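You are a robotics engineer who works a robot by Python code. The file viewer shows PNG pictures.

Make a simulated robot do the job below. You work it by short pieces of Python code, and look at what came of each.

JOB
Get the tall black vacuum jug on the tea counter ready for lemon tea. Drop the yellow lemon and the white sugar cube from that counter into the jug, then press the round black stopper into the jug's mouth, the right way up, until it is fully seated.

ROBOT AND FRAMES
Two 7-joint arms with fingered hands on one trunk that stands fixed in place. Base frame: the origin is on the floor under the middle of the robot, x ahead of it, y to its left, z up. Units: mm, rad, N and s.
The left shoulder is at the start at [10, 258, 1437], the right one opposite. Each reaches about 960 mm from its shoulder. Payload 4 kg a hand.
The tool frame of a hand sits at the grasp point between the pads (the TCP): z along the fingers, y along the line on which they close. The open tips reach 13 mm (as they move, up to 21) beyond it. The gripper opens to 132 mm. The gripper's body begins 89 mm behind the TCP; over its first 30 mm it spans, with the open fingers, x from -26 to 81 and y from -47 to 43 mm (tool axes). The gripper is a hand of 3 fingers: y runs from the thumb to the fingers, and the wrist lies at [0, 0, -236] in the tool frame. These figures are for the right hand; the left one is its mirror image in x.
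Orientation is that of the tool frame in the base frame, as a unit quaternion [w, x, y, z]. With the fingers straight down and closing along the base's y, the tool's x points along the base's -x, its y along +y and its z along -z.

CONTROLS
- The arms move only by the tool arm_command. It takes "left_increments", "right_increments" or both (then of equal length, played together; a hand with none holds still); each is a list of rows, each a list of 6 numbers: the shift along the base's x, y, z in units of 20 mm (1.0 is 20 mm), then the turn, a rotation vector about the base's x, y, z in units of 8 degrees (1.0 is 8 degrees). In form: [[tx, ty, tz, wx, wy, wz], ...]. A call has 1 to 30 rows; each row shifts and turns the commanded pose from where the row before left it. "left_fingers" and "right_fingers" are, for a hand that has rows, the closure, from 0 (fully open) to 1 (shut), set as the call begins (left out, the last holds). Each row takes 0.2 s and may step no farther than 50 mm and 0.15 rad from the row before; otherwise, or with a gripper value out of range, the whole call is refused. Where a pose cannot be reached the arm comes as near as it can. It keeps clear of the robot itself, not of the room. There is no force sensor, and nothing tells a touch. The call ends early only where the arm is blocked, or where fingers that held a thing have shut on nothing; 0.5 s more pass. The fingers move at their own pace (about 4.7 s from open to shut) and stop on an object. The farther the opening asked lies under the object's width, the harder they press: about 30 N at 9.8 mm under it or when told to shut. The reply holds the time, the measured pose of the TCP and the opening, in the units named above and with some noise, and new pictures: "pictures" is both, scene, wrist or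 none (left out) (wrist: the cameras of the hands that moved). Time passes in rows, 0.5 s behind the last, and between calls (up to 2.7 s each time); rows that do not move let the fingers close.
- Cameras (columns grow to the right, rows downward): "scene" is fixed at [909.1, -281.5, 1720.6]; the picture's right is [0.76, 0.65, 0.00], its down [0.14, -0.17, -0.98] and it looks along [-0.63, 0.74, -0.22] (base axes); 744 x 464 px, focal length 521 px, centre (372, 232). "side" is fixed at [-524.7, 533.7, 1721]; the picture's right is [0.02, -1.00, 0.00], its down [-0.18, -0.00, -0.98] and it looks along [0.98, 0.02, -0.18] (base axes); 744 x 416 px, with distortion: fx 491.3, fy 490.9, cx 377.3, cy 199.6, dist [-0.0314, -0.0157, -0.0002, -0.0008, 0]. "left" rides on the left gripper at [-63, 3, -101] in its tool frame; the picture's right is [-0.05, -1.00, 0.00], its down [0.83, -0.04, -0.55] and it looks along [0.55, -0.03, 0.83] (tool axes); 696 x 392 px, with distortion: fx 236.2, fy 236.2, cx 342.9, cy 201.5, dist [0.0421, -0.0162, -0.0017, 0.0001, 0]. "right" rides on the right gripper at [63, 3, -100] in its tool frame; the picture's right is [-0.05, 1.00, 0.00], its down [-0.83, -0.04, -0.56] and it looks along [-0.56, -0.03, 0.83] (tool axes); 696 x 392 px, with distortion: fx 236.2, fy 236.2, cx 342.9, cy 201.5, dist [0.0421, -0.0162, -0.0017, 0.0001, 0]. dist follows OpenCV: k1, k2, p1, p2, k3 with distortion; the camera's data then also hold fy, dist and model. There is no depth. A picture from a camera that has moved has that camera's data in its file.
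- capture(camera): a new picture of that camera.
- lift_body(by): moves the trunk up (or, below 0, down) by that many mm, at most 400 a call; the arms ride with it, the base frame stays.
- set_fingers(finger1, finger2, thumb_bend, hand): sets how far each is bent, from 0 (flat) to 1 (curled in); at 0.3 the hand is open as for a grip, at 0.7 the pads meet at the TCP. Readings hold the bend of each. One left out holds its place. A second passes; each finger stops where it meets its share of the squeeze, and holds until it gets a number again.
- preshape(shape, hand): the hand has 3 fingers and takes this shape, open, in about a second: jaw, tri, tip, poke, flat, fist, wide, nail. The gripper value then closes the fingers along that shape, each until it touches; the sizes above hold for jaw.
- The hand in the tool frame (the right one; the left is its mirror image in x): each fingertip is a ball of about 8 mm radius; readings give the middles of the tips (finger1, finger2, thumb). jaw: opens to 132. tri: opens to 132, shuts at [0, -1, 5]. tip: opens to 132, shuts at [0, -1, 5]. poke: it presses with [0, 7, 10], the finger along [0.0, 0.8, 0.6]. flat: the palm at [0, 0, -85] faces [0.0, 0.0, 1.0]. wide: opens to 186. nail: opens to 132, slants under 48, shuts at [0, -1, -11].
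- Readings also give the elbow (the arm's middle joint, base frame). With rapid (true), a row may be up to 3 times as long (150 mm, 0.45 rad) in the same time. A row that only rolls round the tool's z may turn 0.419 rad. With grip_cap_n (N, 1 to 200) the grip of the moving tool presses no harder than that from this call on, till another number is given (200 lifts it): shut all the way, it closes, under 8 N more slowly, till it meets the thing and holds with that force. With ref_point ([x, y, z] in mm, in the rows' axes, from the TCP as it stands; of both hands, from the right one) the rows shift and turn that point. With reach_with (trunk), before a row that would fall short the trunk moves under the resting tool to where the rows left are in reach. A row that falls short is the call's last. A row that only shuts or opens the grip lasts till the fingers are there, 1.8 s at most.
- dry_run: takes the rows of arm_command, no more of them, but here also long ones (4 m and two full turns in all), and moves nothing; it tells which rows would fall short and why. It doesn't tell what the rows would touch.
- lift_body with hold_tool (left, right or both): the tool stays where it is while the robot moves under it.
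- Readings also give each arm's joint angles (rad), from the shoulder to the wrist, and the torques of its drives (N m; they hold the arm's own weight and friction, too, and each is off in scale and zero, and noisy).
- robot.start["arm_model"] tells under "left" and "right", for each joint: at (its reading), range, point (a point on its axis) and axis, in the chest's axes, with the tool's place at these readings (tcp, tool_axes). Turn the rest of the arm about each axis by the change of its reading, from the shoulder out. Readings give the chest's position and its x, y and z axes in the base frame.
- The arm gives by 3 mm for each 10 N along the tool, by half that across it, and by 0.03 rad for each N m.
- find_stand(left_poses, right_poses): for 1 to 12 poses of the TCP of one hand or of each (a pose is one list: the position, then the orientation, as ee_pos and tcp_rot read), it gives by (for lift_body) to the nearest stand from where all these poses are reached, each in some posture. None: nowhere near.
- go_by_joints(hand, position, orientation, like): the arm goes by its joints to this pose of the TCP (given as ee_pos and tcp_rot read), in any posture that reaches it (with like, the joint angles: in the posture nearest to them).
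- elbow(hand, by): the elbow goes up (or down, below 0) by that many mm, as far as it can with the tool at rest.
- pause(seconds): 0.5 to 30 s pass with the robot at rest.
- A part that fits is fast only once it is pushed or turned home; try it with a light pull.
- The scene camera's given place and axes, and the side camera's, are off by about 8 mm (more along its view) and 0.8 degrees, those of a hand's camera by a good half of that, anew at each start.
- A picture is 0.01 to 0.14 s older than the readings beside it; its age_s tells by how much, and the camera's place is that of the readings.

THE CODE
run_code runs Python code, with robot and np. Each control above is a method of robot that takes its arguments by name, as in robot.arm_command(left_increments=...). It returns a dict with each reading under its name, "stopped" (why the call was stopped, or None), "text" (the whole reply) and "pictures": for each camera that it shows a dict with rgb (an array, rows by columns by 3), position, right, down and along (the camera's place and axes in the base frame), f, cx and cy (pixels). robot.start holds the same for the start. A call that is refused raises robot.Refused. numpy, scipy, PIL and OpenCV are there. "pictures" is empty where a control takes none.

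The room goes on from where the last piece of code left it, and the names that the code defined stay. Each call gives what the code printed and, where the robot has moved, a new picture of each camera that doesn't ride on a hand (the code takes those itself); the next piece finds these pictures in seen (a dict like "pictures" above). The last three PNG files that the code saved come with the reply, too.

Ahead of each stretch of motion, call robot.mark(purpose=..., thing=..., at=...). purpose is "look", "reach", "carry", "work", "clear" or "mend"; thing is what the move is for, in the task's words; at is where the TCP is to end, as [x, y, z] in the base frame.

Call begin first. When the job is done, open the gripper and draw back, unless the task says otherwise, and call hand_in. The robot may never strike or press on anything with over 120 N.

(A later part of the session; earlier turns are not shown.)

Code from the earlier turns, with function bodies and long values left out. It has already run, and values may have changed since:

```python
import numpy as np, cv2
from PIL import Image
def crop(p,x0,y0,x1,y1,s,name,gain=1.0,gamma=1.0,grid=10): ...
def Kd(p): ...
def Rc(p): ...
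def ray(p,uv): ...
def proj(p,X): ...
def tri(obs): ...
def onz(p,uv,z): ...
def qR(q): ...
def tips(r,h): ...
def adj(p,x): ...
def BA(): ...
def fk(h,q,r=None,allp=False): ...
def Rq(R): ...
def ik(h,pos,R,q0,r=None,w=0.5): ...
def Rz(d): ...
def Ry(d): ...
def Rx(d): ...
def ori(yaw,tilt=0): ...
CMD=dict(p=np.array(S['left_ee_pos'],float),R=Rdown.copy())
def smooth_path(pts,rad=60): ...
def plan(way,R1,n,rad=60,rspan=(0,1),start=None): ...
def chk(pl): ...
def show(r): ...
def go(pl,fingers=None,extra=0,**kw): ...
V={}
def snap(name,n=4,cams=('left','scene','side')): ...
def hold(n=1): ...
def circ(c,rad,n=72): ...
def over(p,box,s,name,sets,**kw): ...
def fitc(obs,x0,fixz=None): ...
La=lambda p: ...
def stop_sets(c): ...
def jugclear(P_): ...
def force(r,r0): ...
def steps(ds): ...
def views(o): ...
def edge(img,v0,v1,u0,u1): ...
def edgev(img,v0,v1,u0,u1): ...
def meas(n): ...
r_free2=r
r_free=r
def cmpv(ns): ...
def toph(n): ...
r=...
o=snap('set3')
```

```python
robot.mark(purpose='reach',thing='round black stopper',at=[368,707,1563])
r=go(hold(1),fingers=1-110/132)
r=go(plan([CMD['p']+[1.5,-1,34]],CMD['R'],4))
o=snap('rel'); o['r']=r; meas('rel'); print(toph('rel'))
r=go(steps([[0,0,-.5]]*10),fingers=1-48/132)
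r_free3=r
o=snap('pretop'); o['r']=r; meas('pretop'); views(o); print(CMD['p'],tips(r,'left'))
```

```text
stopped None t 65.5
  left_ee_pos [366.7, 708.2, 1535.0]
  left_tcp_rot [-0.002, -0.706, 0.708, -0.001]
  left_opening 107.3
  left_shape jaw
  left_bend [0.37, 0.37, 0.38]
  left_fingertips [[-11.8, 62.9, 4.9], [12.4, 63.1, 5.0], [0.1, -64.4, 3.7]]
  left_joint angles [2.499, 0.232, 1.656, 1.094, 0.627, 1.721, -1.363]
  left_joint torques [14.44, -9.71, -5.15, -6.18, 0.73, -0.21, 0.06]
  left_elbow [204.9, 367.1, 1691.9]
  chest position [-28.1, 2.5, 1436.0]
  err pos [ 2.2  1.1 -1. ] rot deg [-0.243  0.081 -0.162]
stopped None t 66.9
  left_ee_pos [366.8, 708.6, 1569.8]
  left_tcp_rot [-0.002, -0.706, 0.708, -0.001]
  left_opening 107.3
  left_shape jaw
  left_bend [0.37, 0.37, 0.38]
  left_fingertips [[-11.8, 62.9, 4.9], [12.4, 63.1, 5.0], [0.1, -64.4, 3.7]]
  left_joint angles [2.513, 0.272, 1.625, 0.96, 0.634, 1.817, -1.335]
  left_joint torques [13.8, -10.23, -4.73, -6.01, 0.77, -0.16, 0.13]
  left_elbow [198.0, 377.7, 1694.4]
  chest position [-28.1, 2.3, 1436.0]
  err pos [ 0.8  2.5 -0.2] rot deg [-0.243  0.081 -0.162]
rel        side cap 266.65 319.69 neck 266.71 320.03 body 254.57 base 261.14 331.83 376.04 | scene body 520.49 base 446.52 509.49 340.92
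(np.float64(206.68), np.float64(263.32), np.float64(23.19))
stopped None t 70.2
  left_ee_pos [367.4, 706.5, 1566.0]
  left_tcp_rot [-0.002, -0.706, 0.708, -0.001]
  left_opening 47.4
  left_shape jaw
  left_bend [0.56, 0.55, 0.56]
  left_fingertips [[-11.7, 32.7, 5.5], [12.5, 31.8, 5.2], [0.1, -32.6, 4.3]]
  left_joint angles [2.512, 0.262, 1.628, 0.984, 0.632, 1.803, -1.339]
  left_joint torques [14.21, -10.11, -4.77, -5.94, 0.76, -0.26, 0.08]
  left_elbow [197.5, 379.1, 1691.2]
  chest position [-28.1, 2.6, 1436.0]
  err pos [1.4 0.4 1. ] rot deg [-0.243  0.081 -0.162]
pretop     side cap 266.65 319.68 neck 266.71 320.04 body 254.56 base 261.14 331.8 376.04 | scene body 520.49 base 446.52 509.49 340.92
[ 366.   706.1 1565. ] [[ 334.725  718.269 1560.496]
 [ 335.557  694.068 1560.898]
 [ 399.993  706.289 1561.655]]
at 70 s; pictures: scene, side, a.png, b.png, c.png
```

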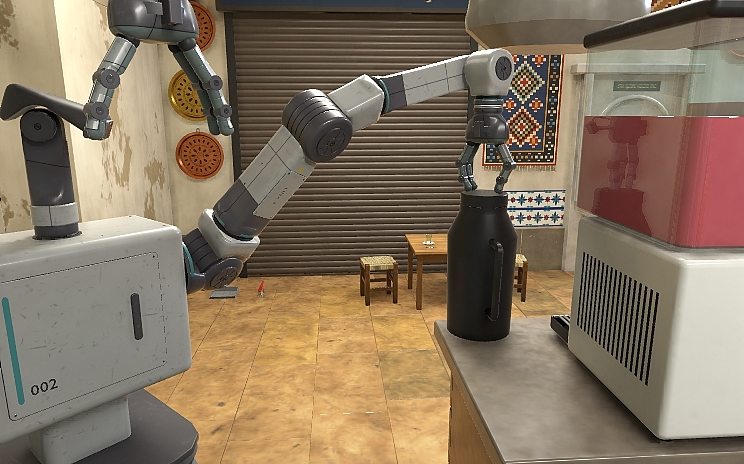

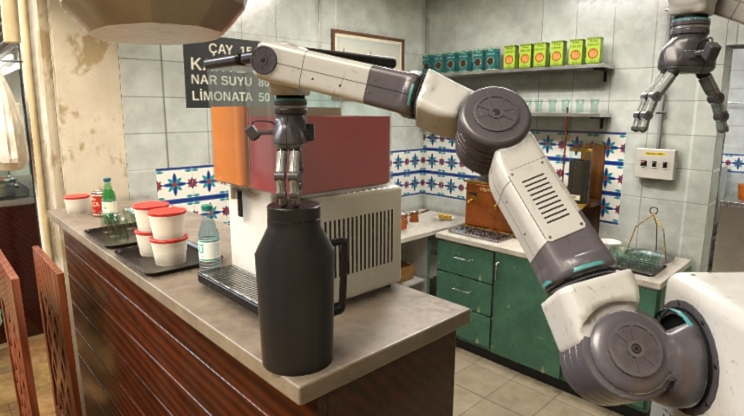

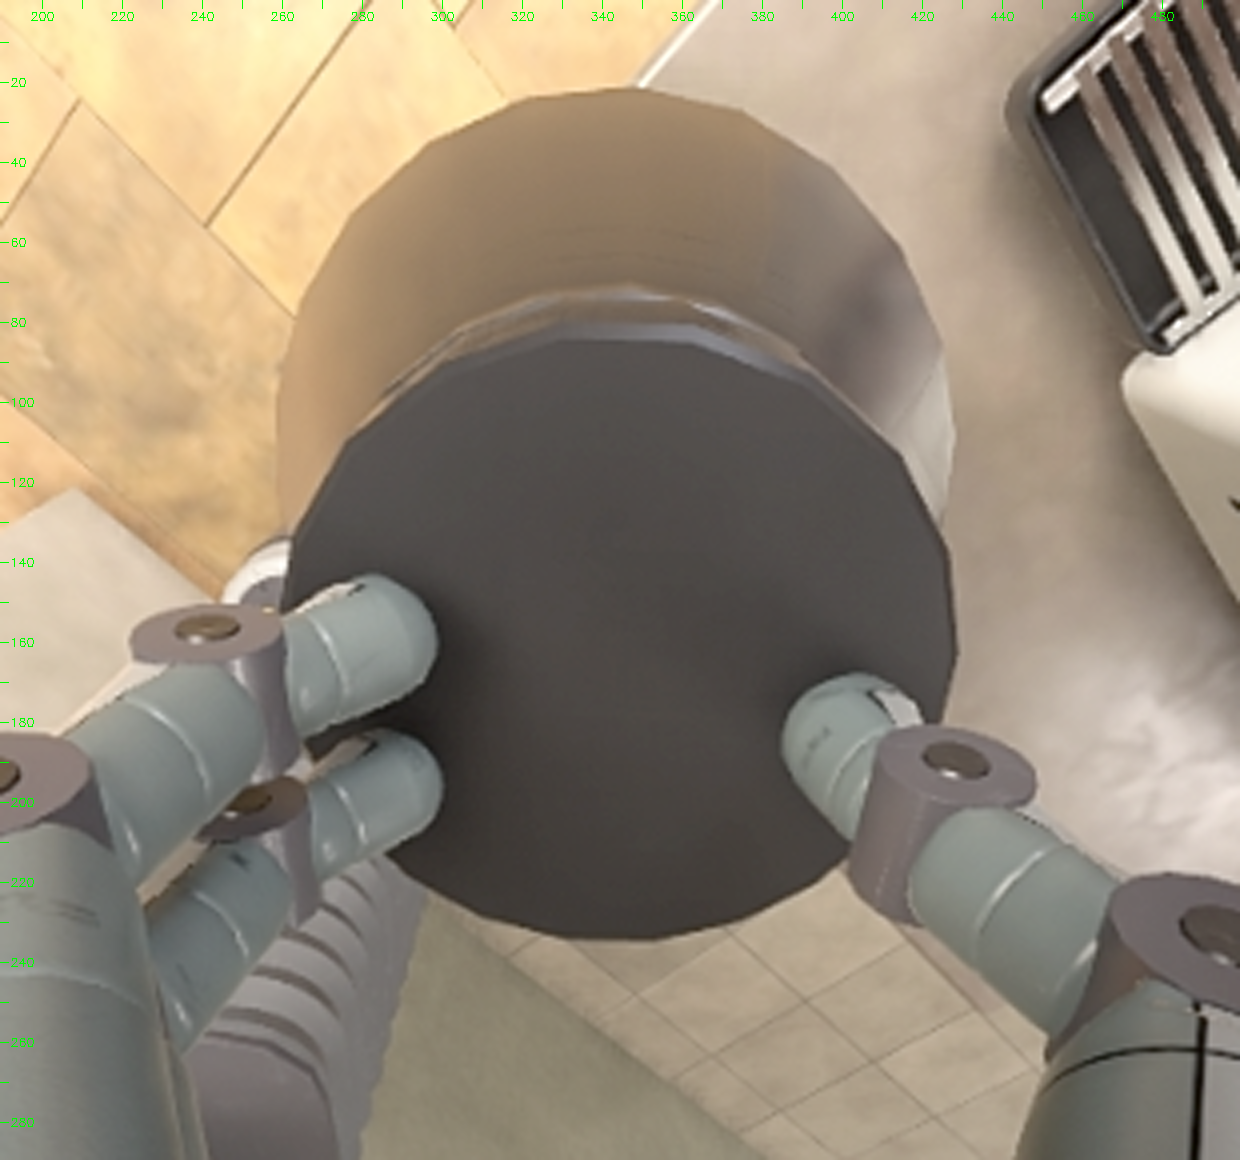

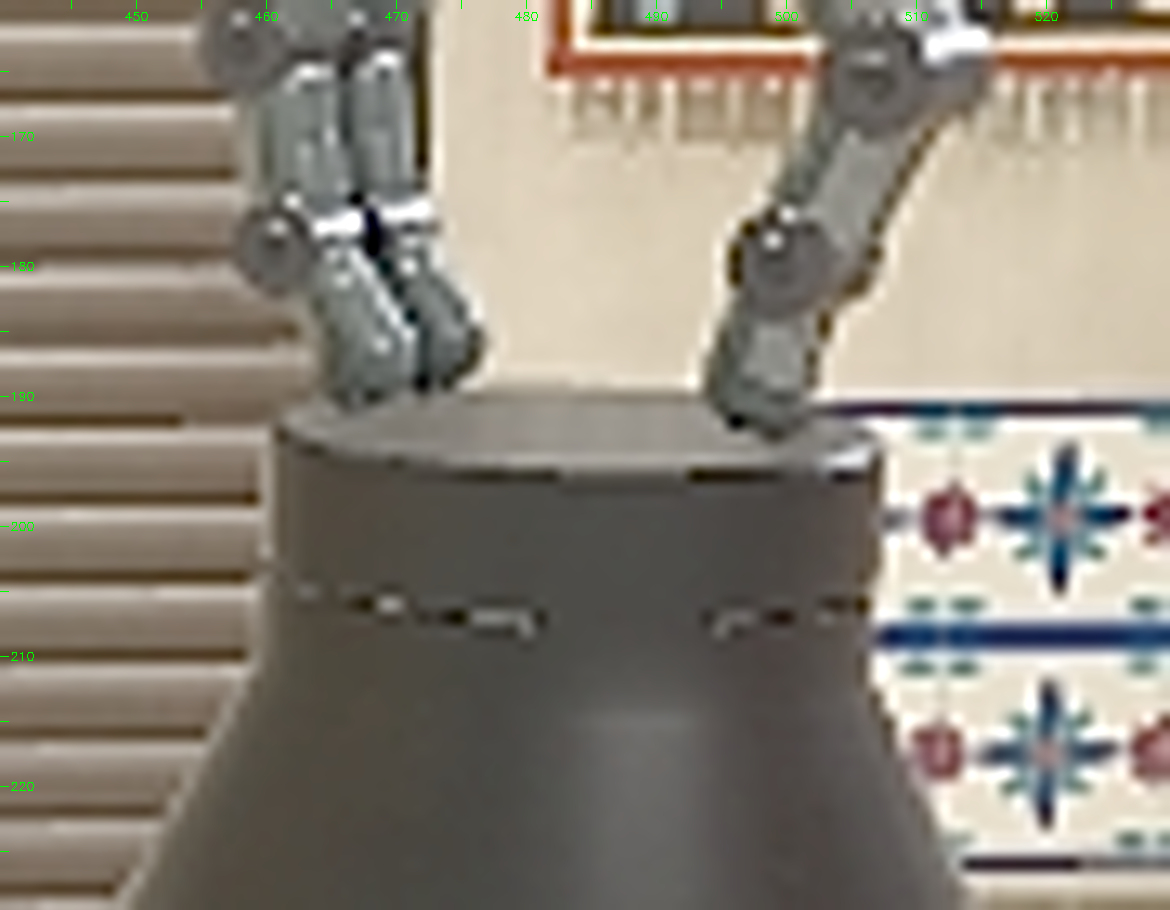

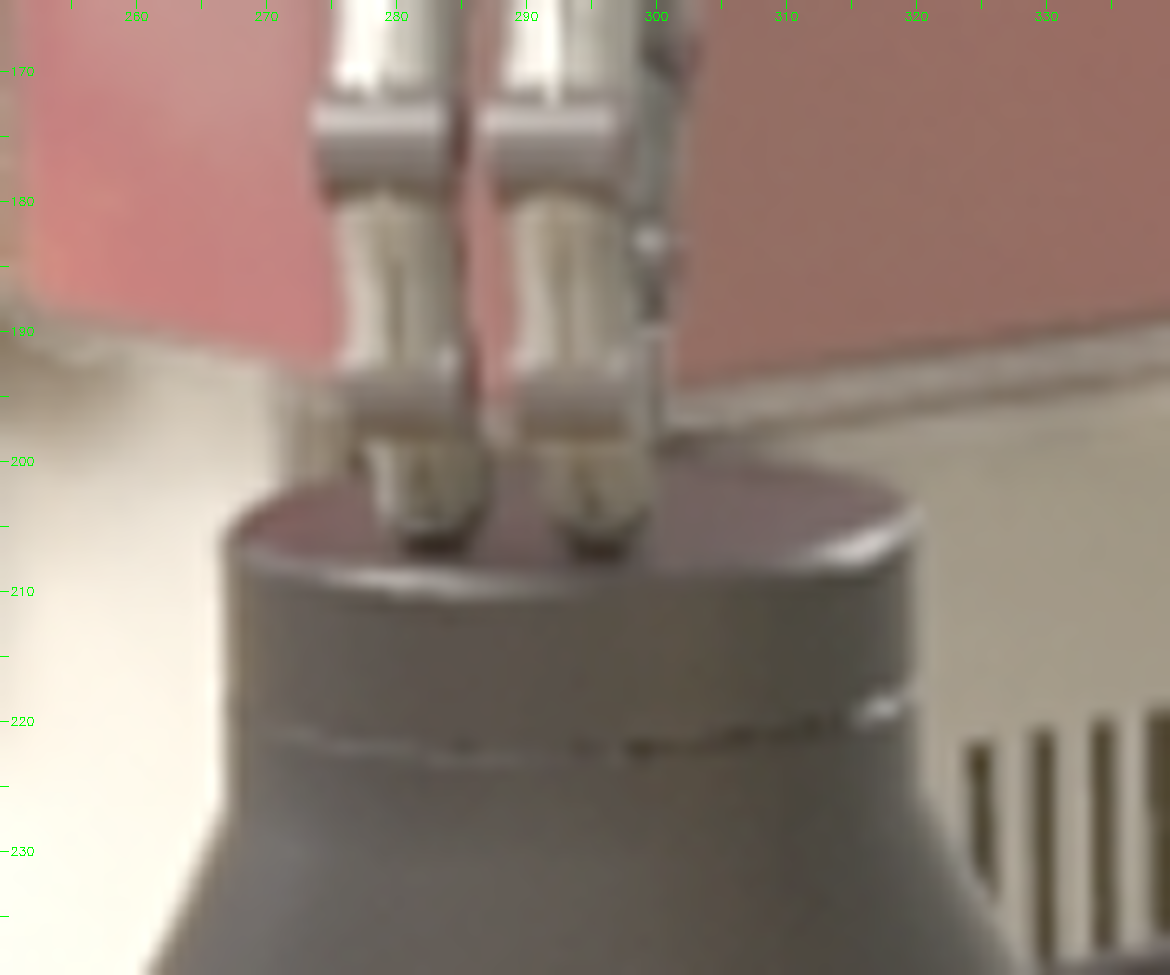

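```python
robot.mark(purpose='work',thing='round black stopper',at=[368,707,1558])
p_top=CMD['p'].copy()
lat=np.array([.11,.18,-1])
r=go(steps([[0,0,-1.5],[0,0,-2.5]]+[lat*d for d in [4,5,5,5,5,5,3,2,0]]))
print('F',force(r,r_free3),CMD['p'])
o=snap('top1'); o['r']=r; meas('top1'); print(toph('top1')); views(o)
```

```text
stopped stopped in row 10 (left hand): the arm was blocked; the commanded pose is now the measured one t 72.8
  left_ee_pos [371.9, 711.6, 1562.0]
  left_tcp_rot [0.005, -0.704, 0.71, 0.005]
  left_opening 37.3
  left_shape jaw
  left_bend [0.62, 0.61, 0.6]
  left_fingertips [[-12.0, 23.4, 3.9], [12.0, 23.0, 3.2], [0.5, -22.6, 1.6]]
  left_joint angles [2.496, 0.267, 1.625, 0.977, 0.646, 1.787, -1.342]
  left_joint torques [12.83, -7.91, -3.5, -3.79, 0.5, 0.0, 0.04]
  left_elbow [205.0, 377.7, 1691.8]
  chest position [-27.3, 1.1, 1436.7]
  err pos [ 2.16 -0.62 35.  ] rot deg [ 0.81  -0.    -0.486]
F [1.175 1.362 5.845] [ 369.74  712.22 1527.  ]
top1       side cap 266.64 319.53 neck 266.93 320.08 body 254.65 base 261.23 332.04 375.92 | scene body 520.49 base 446.52 509.49 341.12
(np.float64(206.55), np.float64(261.67), np.float64(22.55))
at 73 s; pictures: scene, side, a.png, b.png, c.png
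```

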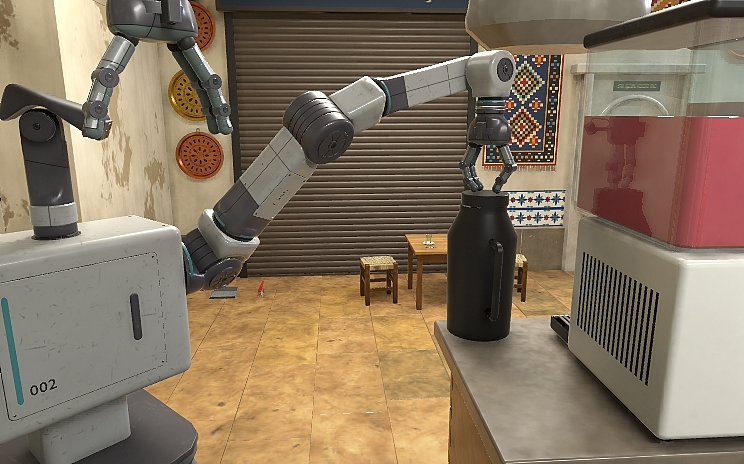

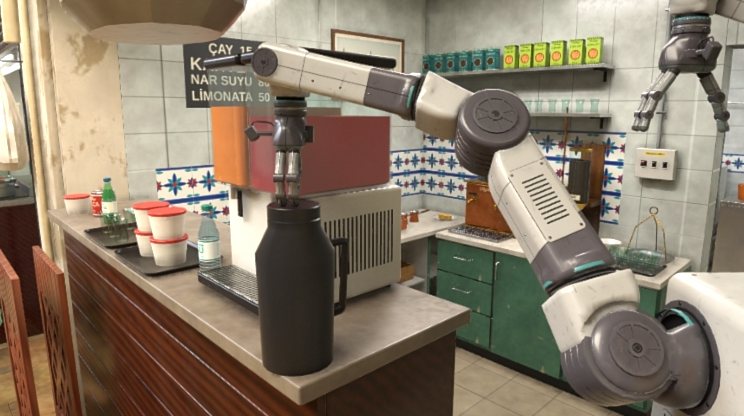

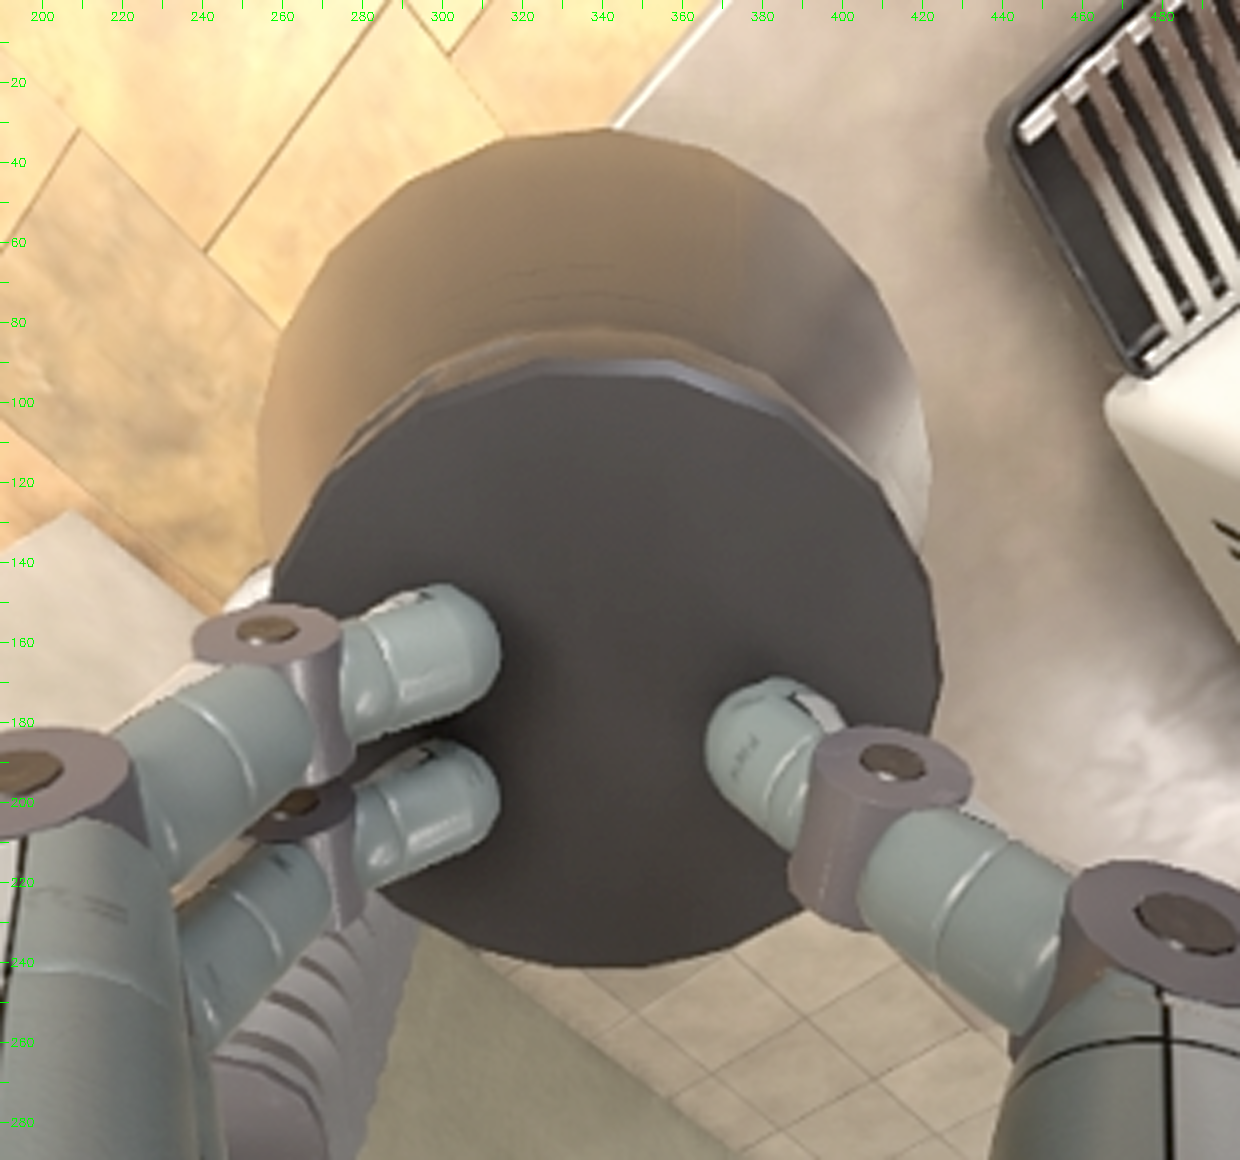

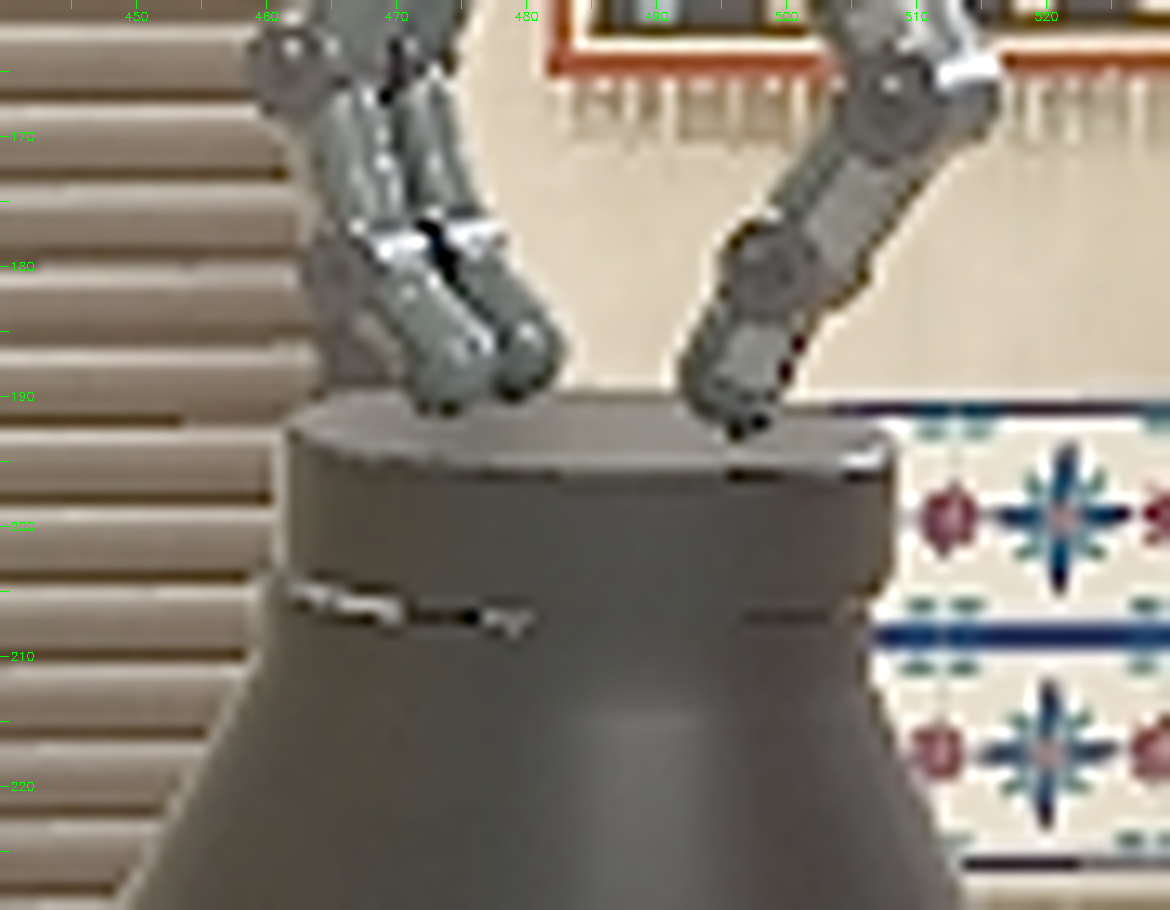

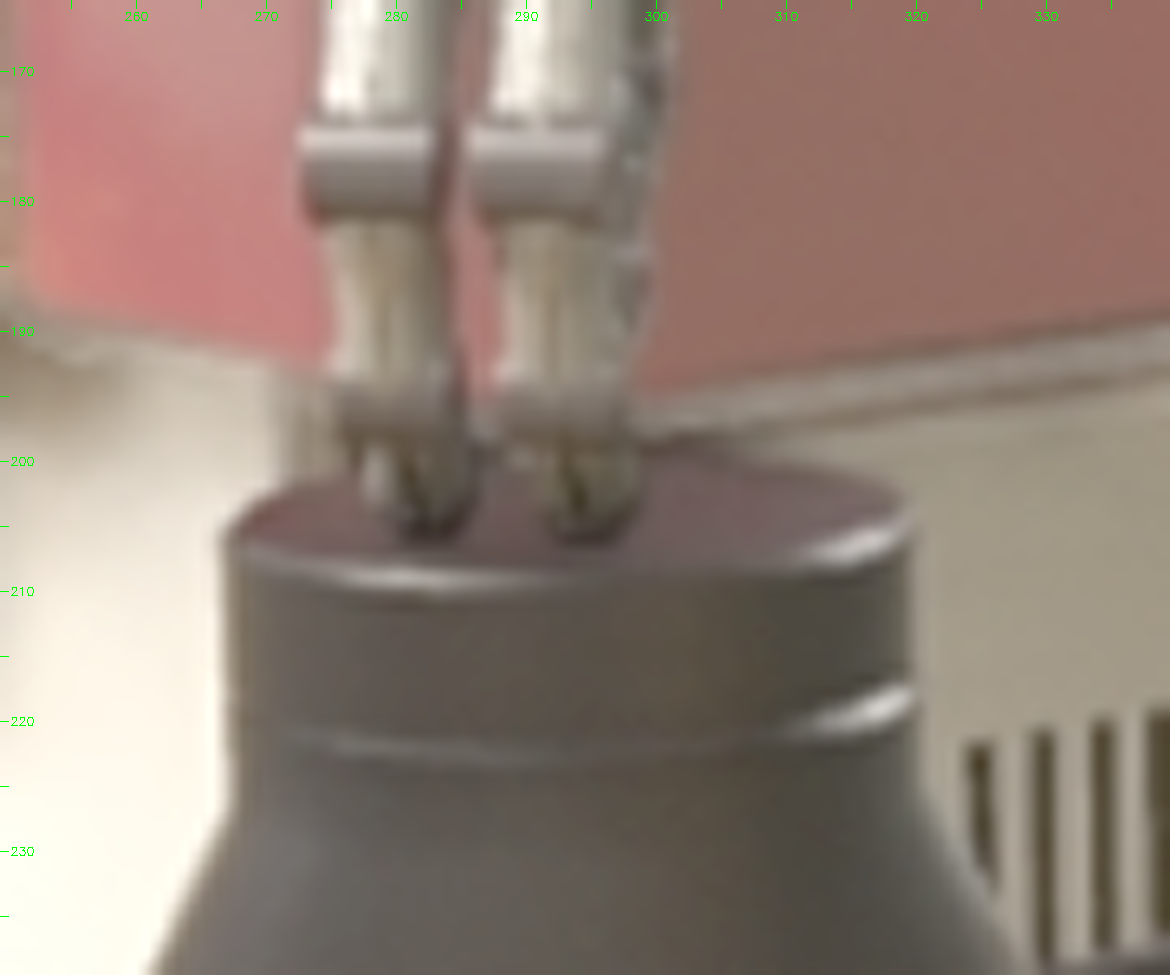

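```python
CMD['p']=np.array(r['left_ee_pos']); CMD['R']=qR(r['left_tcp_rot'])
robot.mark(purpose='clear',thing='round black stopper',at=[368,708,1572])
r=go(plan([CMD['p']+[0,0,7],[368,708.5,1572]],ori(90,0),4,rad=3))
o=snap('lift1'); o['r']=r; meas('lift1'); print(toph('lift1')); views(o)
def scn(n):
    J=V[n]['scene']['rgb']; return edge(J,195,201,457,465),edge(J,195,201,504,511),edge(J,207,210,456,463)
for n in ['pretop','top1','lift1']: print(n,scn(n))
```

```text
stopped None t 74.1
  left_ee_pos [367.0, 708.6, 1571.2]
  left_tcp_rot [-0.004, 0.708, -0.706, -0.001]
  left_opening 47.2
  left_shape jaw
  left_bend [0.55, 0.55, 0.56]
  left_fingertips [[-12.5, 31.9, 5.5], [12.3, 31.7, 5.8], [0.5, -33.1, 3.6]]
  left_joint angles [2.51, 0.267, 1.614, 0.967, 0.648, 1.812, -1.333]
  left_joint torques [14.6, -10.48, -4.84, -5.75, 0.62, -0.34, 0.03]
  left_elbow [201.6, 378.9, 1695.7]
  chest position [-27.1, 2.9, 1436.3]
  err pos [-1.   0.1 -0.8] rot deg [ 0.405 -0.243  0.162]
lift1      side cap 266.51 319.43 neck 266.75 319.98 body 254.62 base 261.2 331.98 375.92 | scene body 520.49 base 446.51 509.49 341.09
(np.float64(206.46), np.float64(259.4), np.float64(26.49))
pretop (np.float64(460.28), np.float64(507.51), np.float64(459.75))
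top1 (np.float64(461.21), np.float64(508.49), np.float64(459.84))
lift1 (np.float64(461.26), np.float64(508.49), np.float64(459.72))
at 74 s; pictures: scene, side, a.png, b.png, c.png
```

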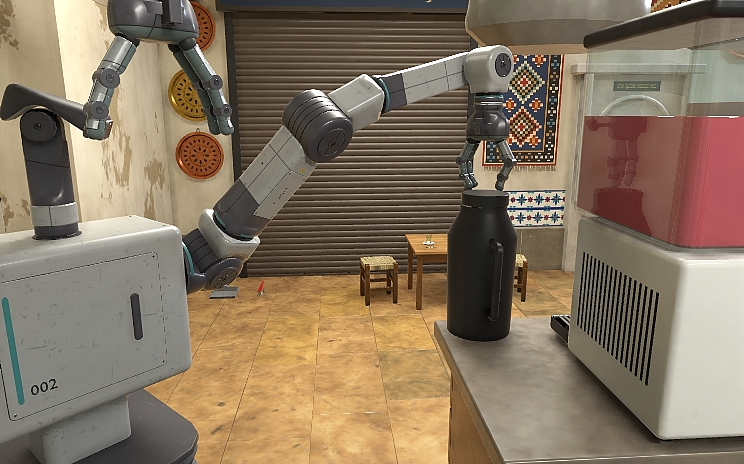

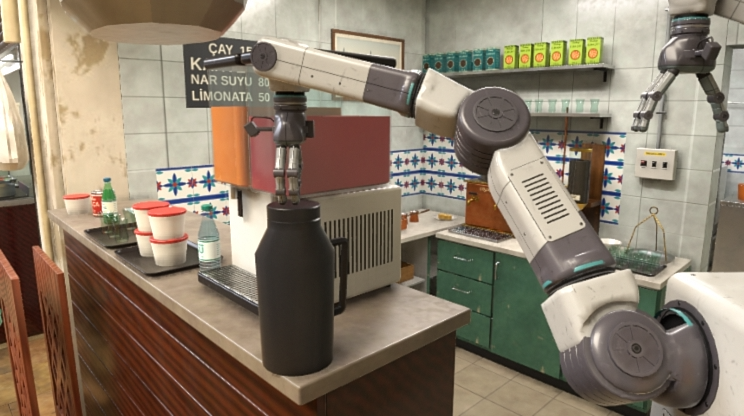

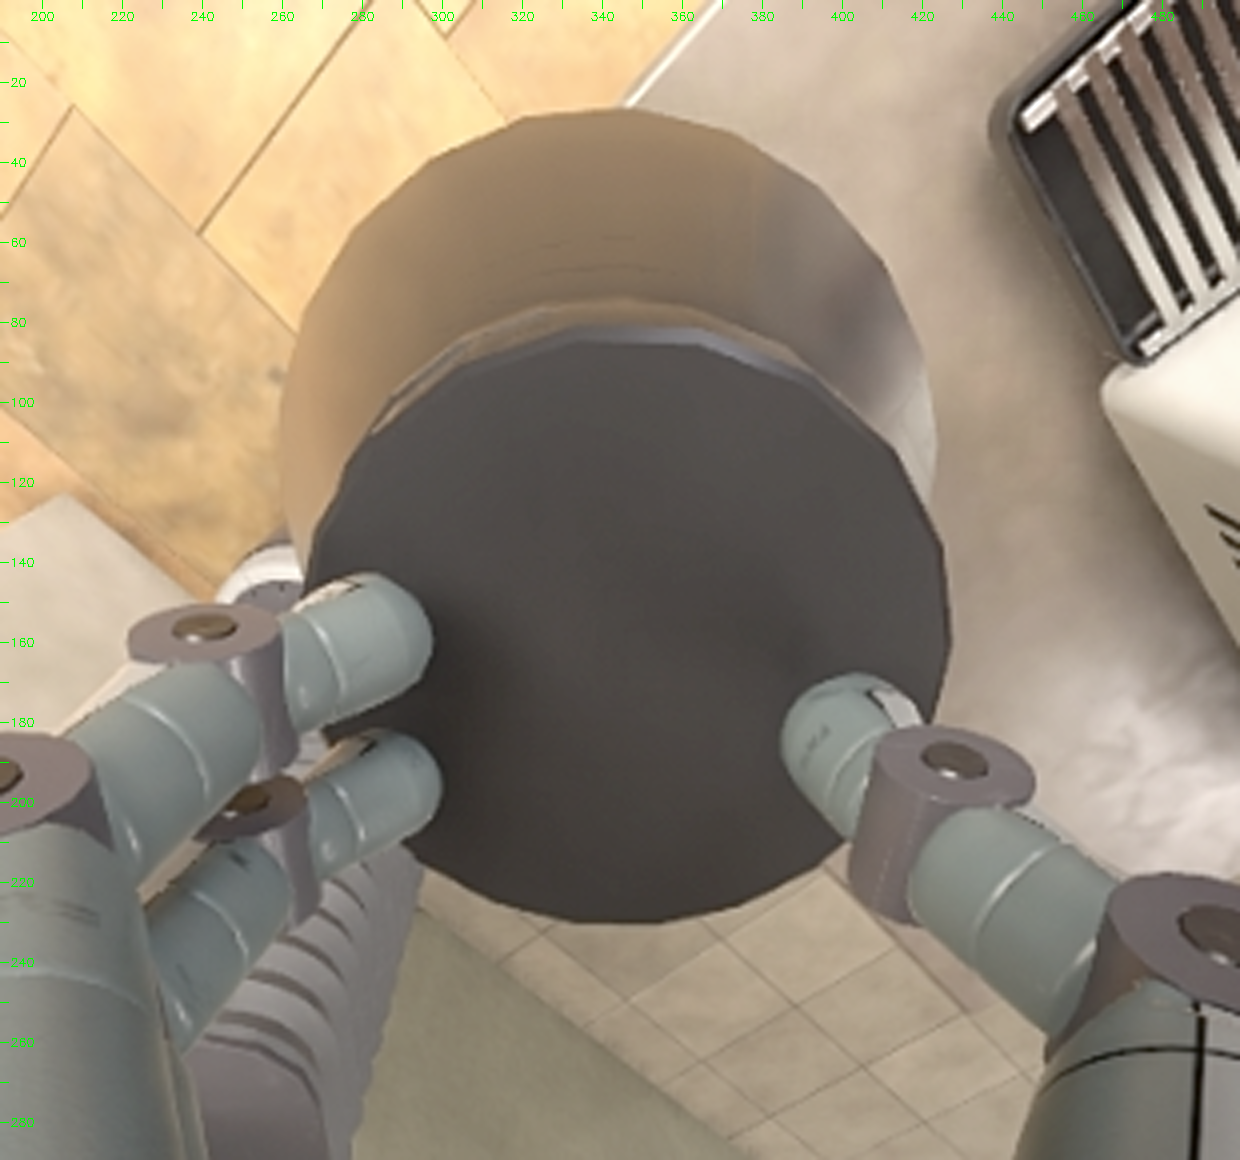

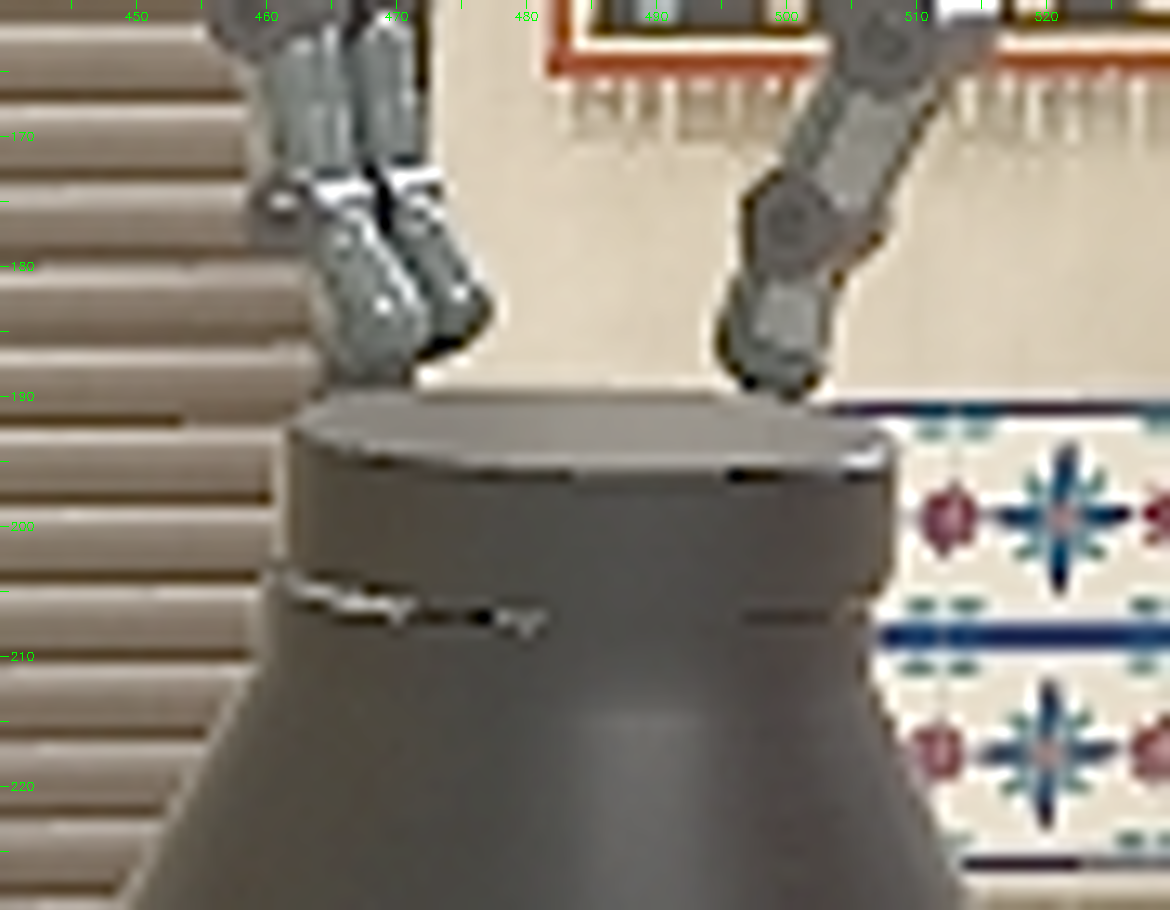

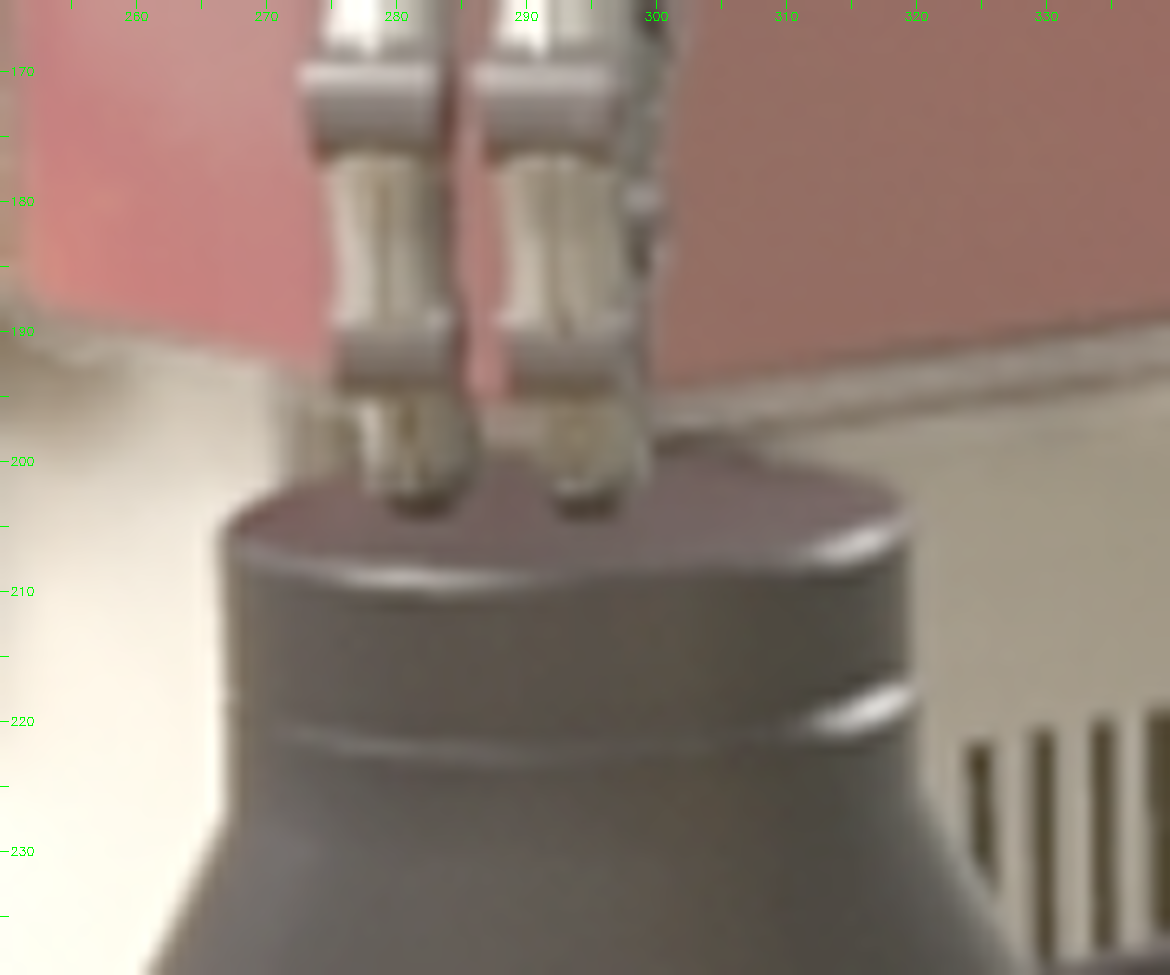

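```python
robot.mark(purpose='mend',thing='round black stopper',at=[366,708,1540])
r=go(steps([[0,0,0]]*11+[[0,0,-3],[0,0,-7],[-.3,-.2,-9],[-.4,-.2,-8],[-.3,-.1,-4],[0,0,-1]]),fingers=1-119/132)
o=snap('around'); o['r']=r; meas('around'); print(scn('around'))
r=go(hold(1),fingers=1-100/132)
o=snap('nudge'); o['r']=r; meas('nudge'); print(scn('nudge')); views(o)
```

```text
stopped None t 78.8
  left_ee_pos [367.9, 708.2, 1538.9]
  left_tcp_rot [-0.004, 0.708, -0.706, -0.001]
  left_opening 118.9
  left_shape jaw
  left_bend [0.34, 0.34, 0.34]
  left_fingertips [[-11.9, 68.1, 4.7], [12.1, 67.2, 5.0], [-0.3, -67.3, 4.6]]
  left_joint angles [2.492, 0.223, 1.639, 1.098, 0.648, 1.724, -1.365]
  left_joint torques [14.14, -10.45, -5.23, -5.93, 0.78, -0.24, 0.12]
  left_elbow [207.7, 365.3, 1694.4]
  chest position [-27.3, 3.0, 1436.3]
  err pos [ 0.9  0.2 -1.1] rot deg [ 0.405 -0.243  0.162]
around     side cap 266.52 319.42 neck 266.75 320.0 body 254.62 base 261.21 332.0 375.92 | scene body 520.49 base 446.51 509.49 341.09
(np.float64(461.02), np.float64(509.13), np.float64(459.7))
stopped None t 80.3
  left_ee_pos [368.0, 708.0, 1539.0]
  left_tcp_rot [-0.004, 0.708, -0.706, -0.001]
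  left_opening 99.1
  left_shape jaw
  left_bend [0.4, 0.4, 0.4]
  left_fingertips [[-11.3, 57.3, 5.7], [11.7, 58.0, 6.1], [-0.5, -59.1, 4.7]]
  left_joint angles [2.492, 0.223, 1.639, 1.098, 0.648, 1.724, -1.365]
  left_joint torques [14.56, -9.7, -5.3, -6.17, 0.73, -0.21, 0.1]
  left_elbow [207.7, 365.3, 1694.4]
  chest position [-27.2, 3.0, 1436.3]
  err pos [ 1.  0. -1.] rot deg [ 0.405 -0.243  0.162]
nudge      side cap 266.33 319.36 neck 266.75 320.0 body 254.62 base 261.21 332.0 375.92 | scene body 520.49 base 446.51 509.49 341.1
(np.float64(460.88), np.float64(506.22), np.float64(459.74))
at 80 s; pictures: scene, side, a.png, b.png, c.png
```

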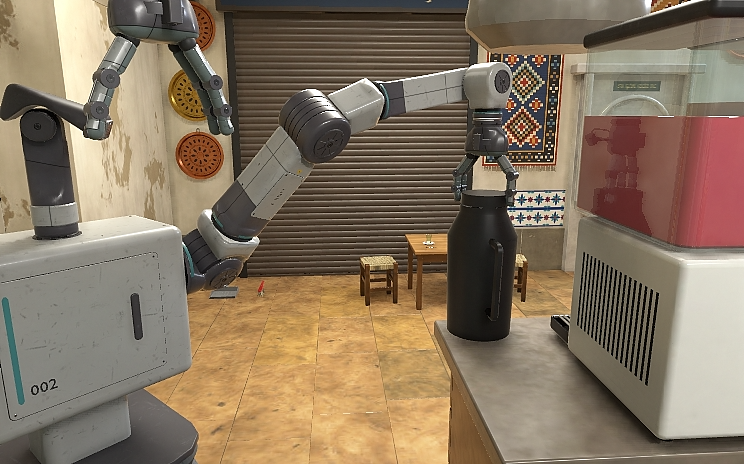

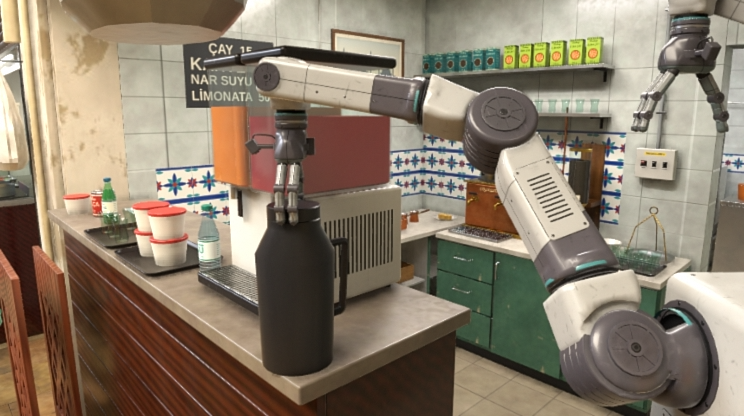

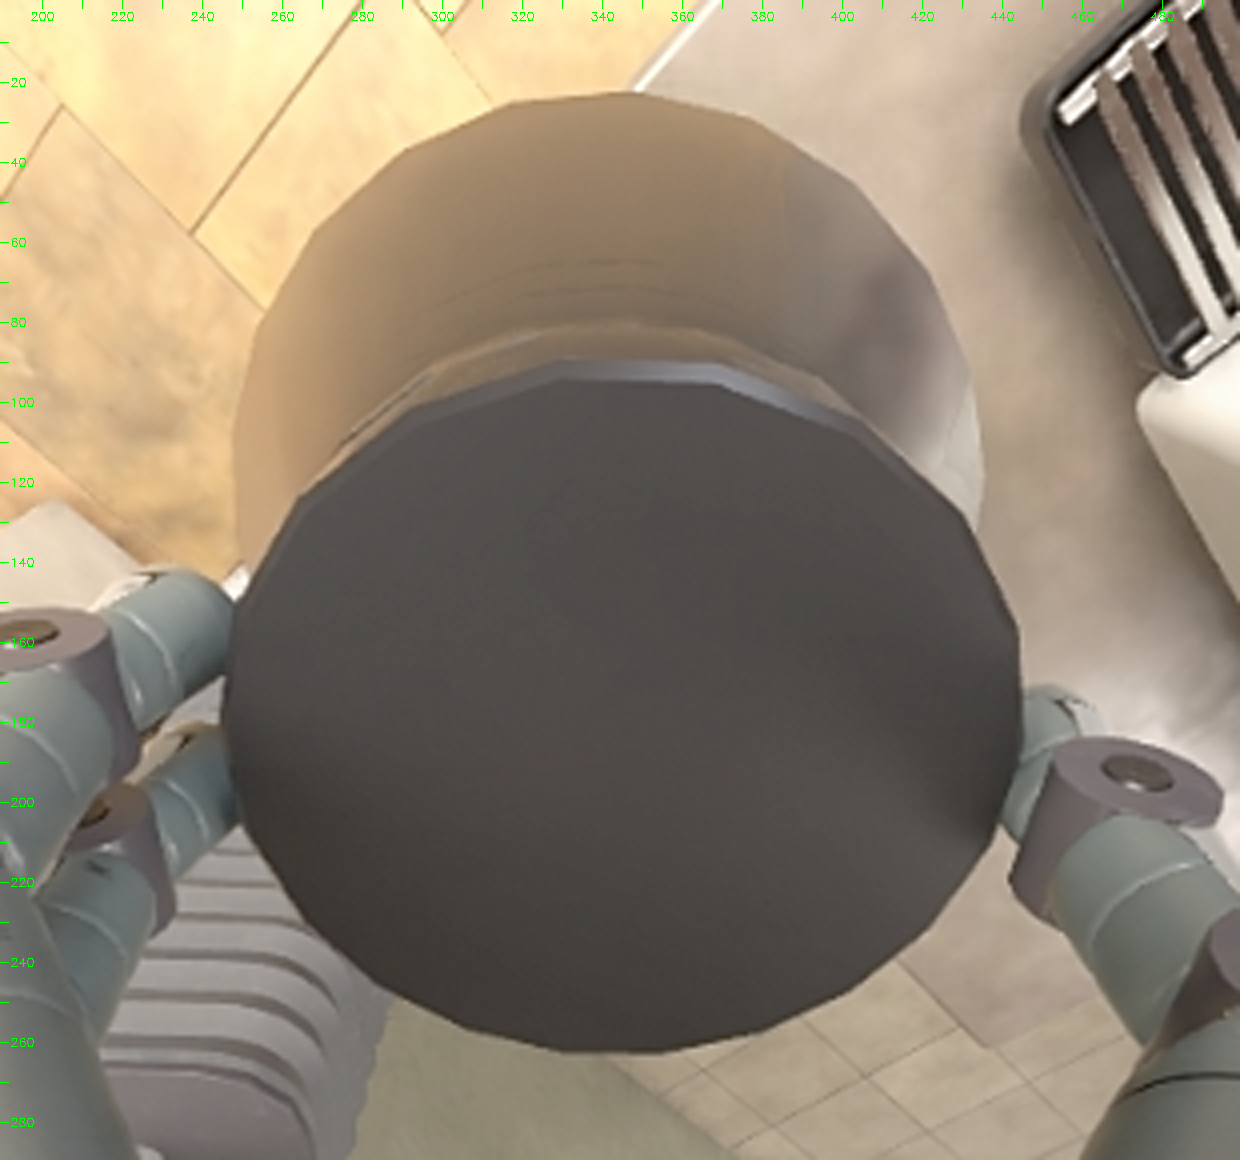

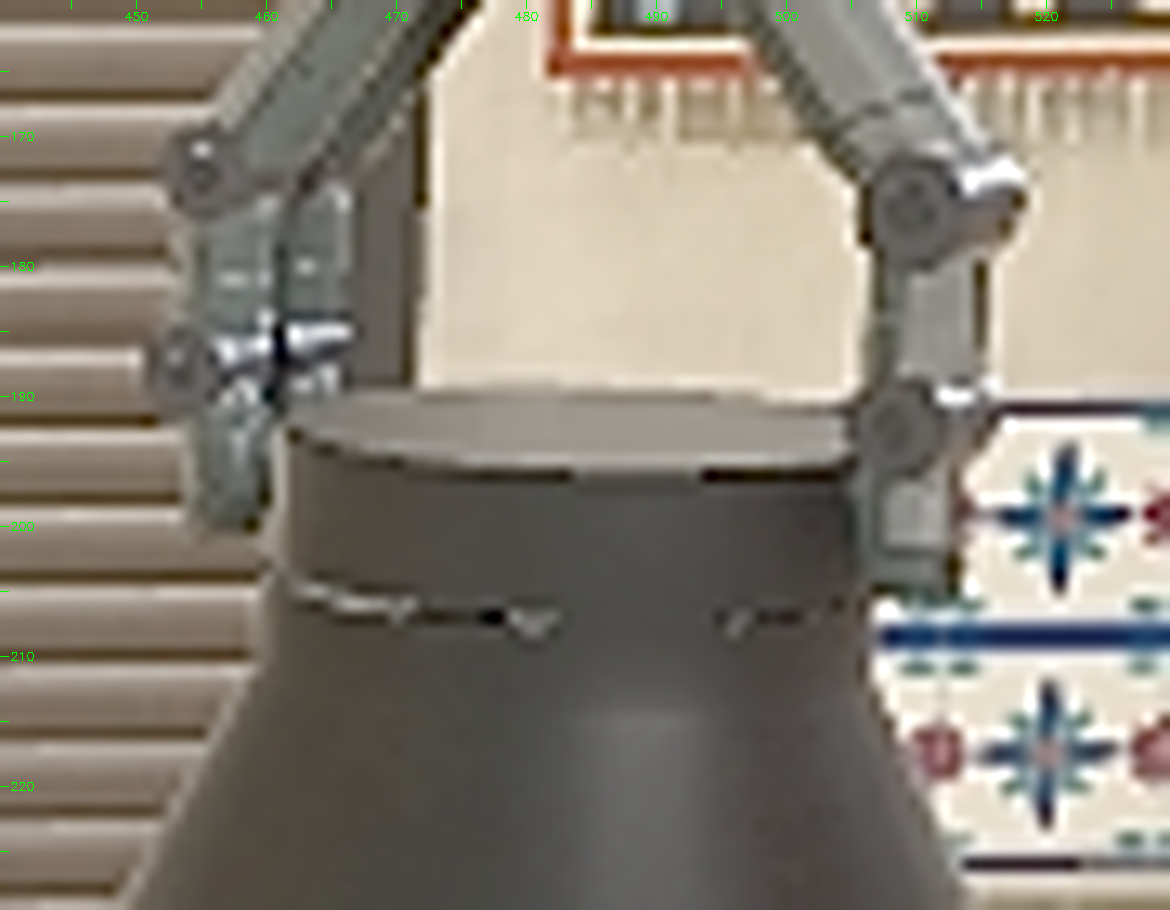

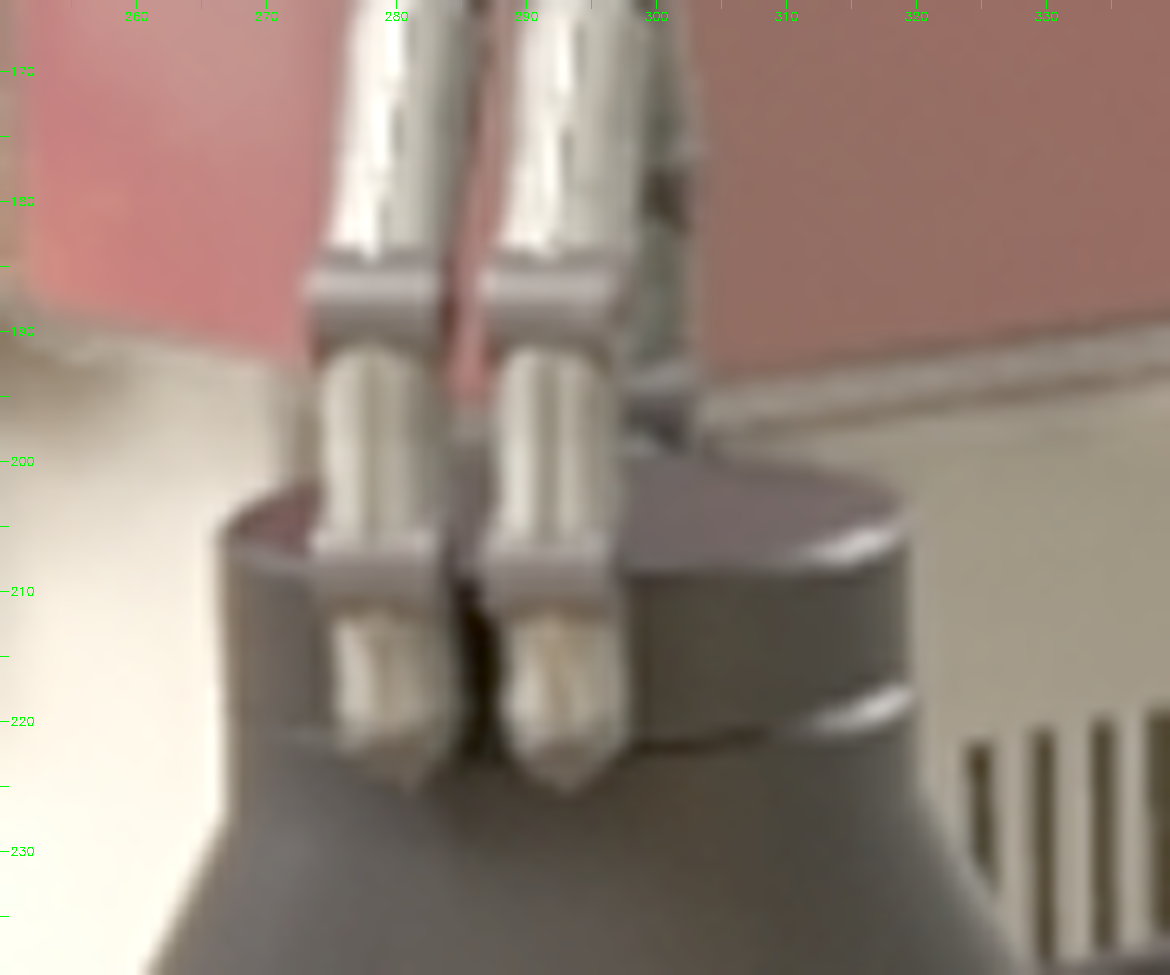

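```python
def hm(n):
    H=V[n]['left']['rgb']
    print(n,'cap R',edge(H,140,150,428,448),'cap L',edge(H,236,240,268,285),'cap bottom',edgev(H,255,275,335,352),'jug L',edge(H,100,115,243,262),'jug top',edgev(H,17,30,345,352))
hm('around');hm('nudge')
a=V['around']['left']['rgb'].astype(float);b=V['nudge']['left']['rgb'].astype(float)
d=np.clip(128+6*(b*a.mean()/b.mean()-a),0,255).astype(np.uint8)
Image.fromarray(cv2.resize(d[0:290,190:500],None,fx=3,fy=3,interpolation=cv2.INTER_CUBIC)).save('c.png')
cmpv(['set3','around','nudge'])
```

```text
around cap R 441.09 cap L 274.52 cap bottom 263.29 jug L 248.02 jug top 22.5
nudge cap R 439.0 cap L 272.93 cap bottom 263.02 jug L 247.79 jug top 22.48
at 80 s; pictures: c.png, a.png, b.png
```

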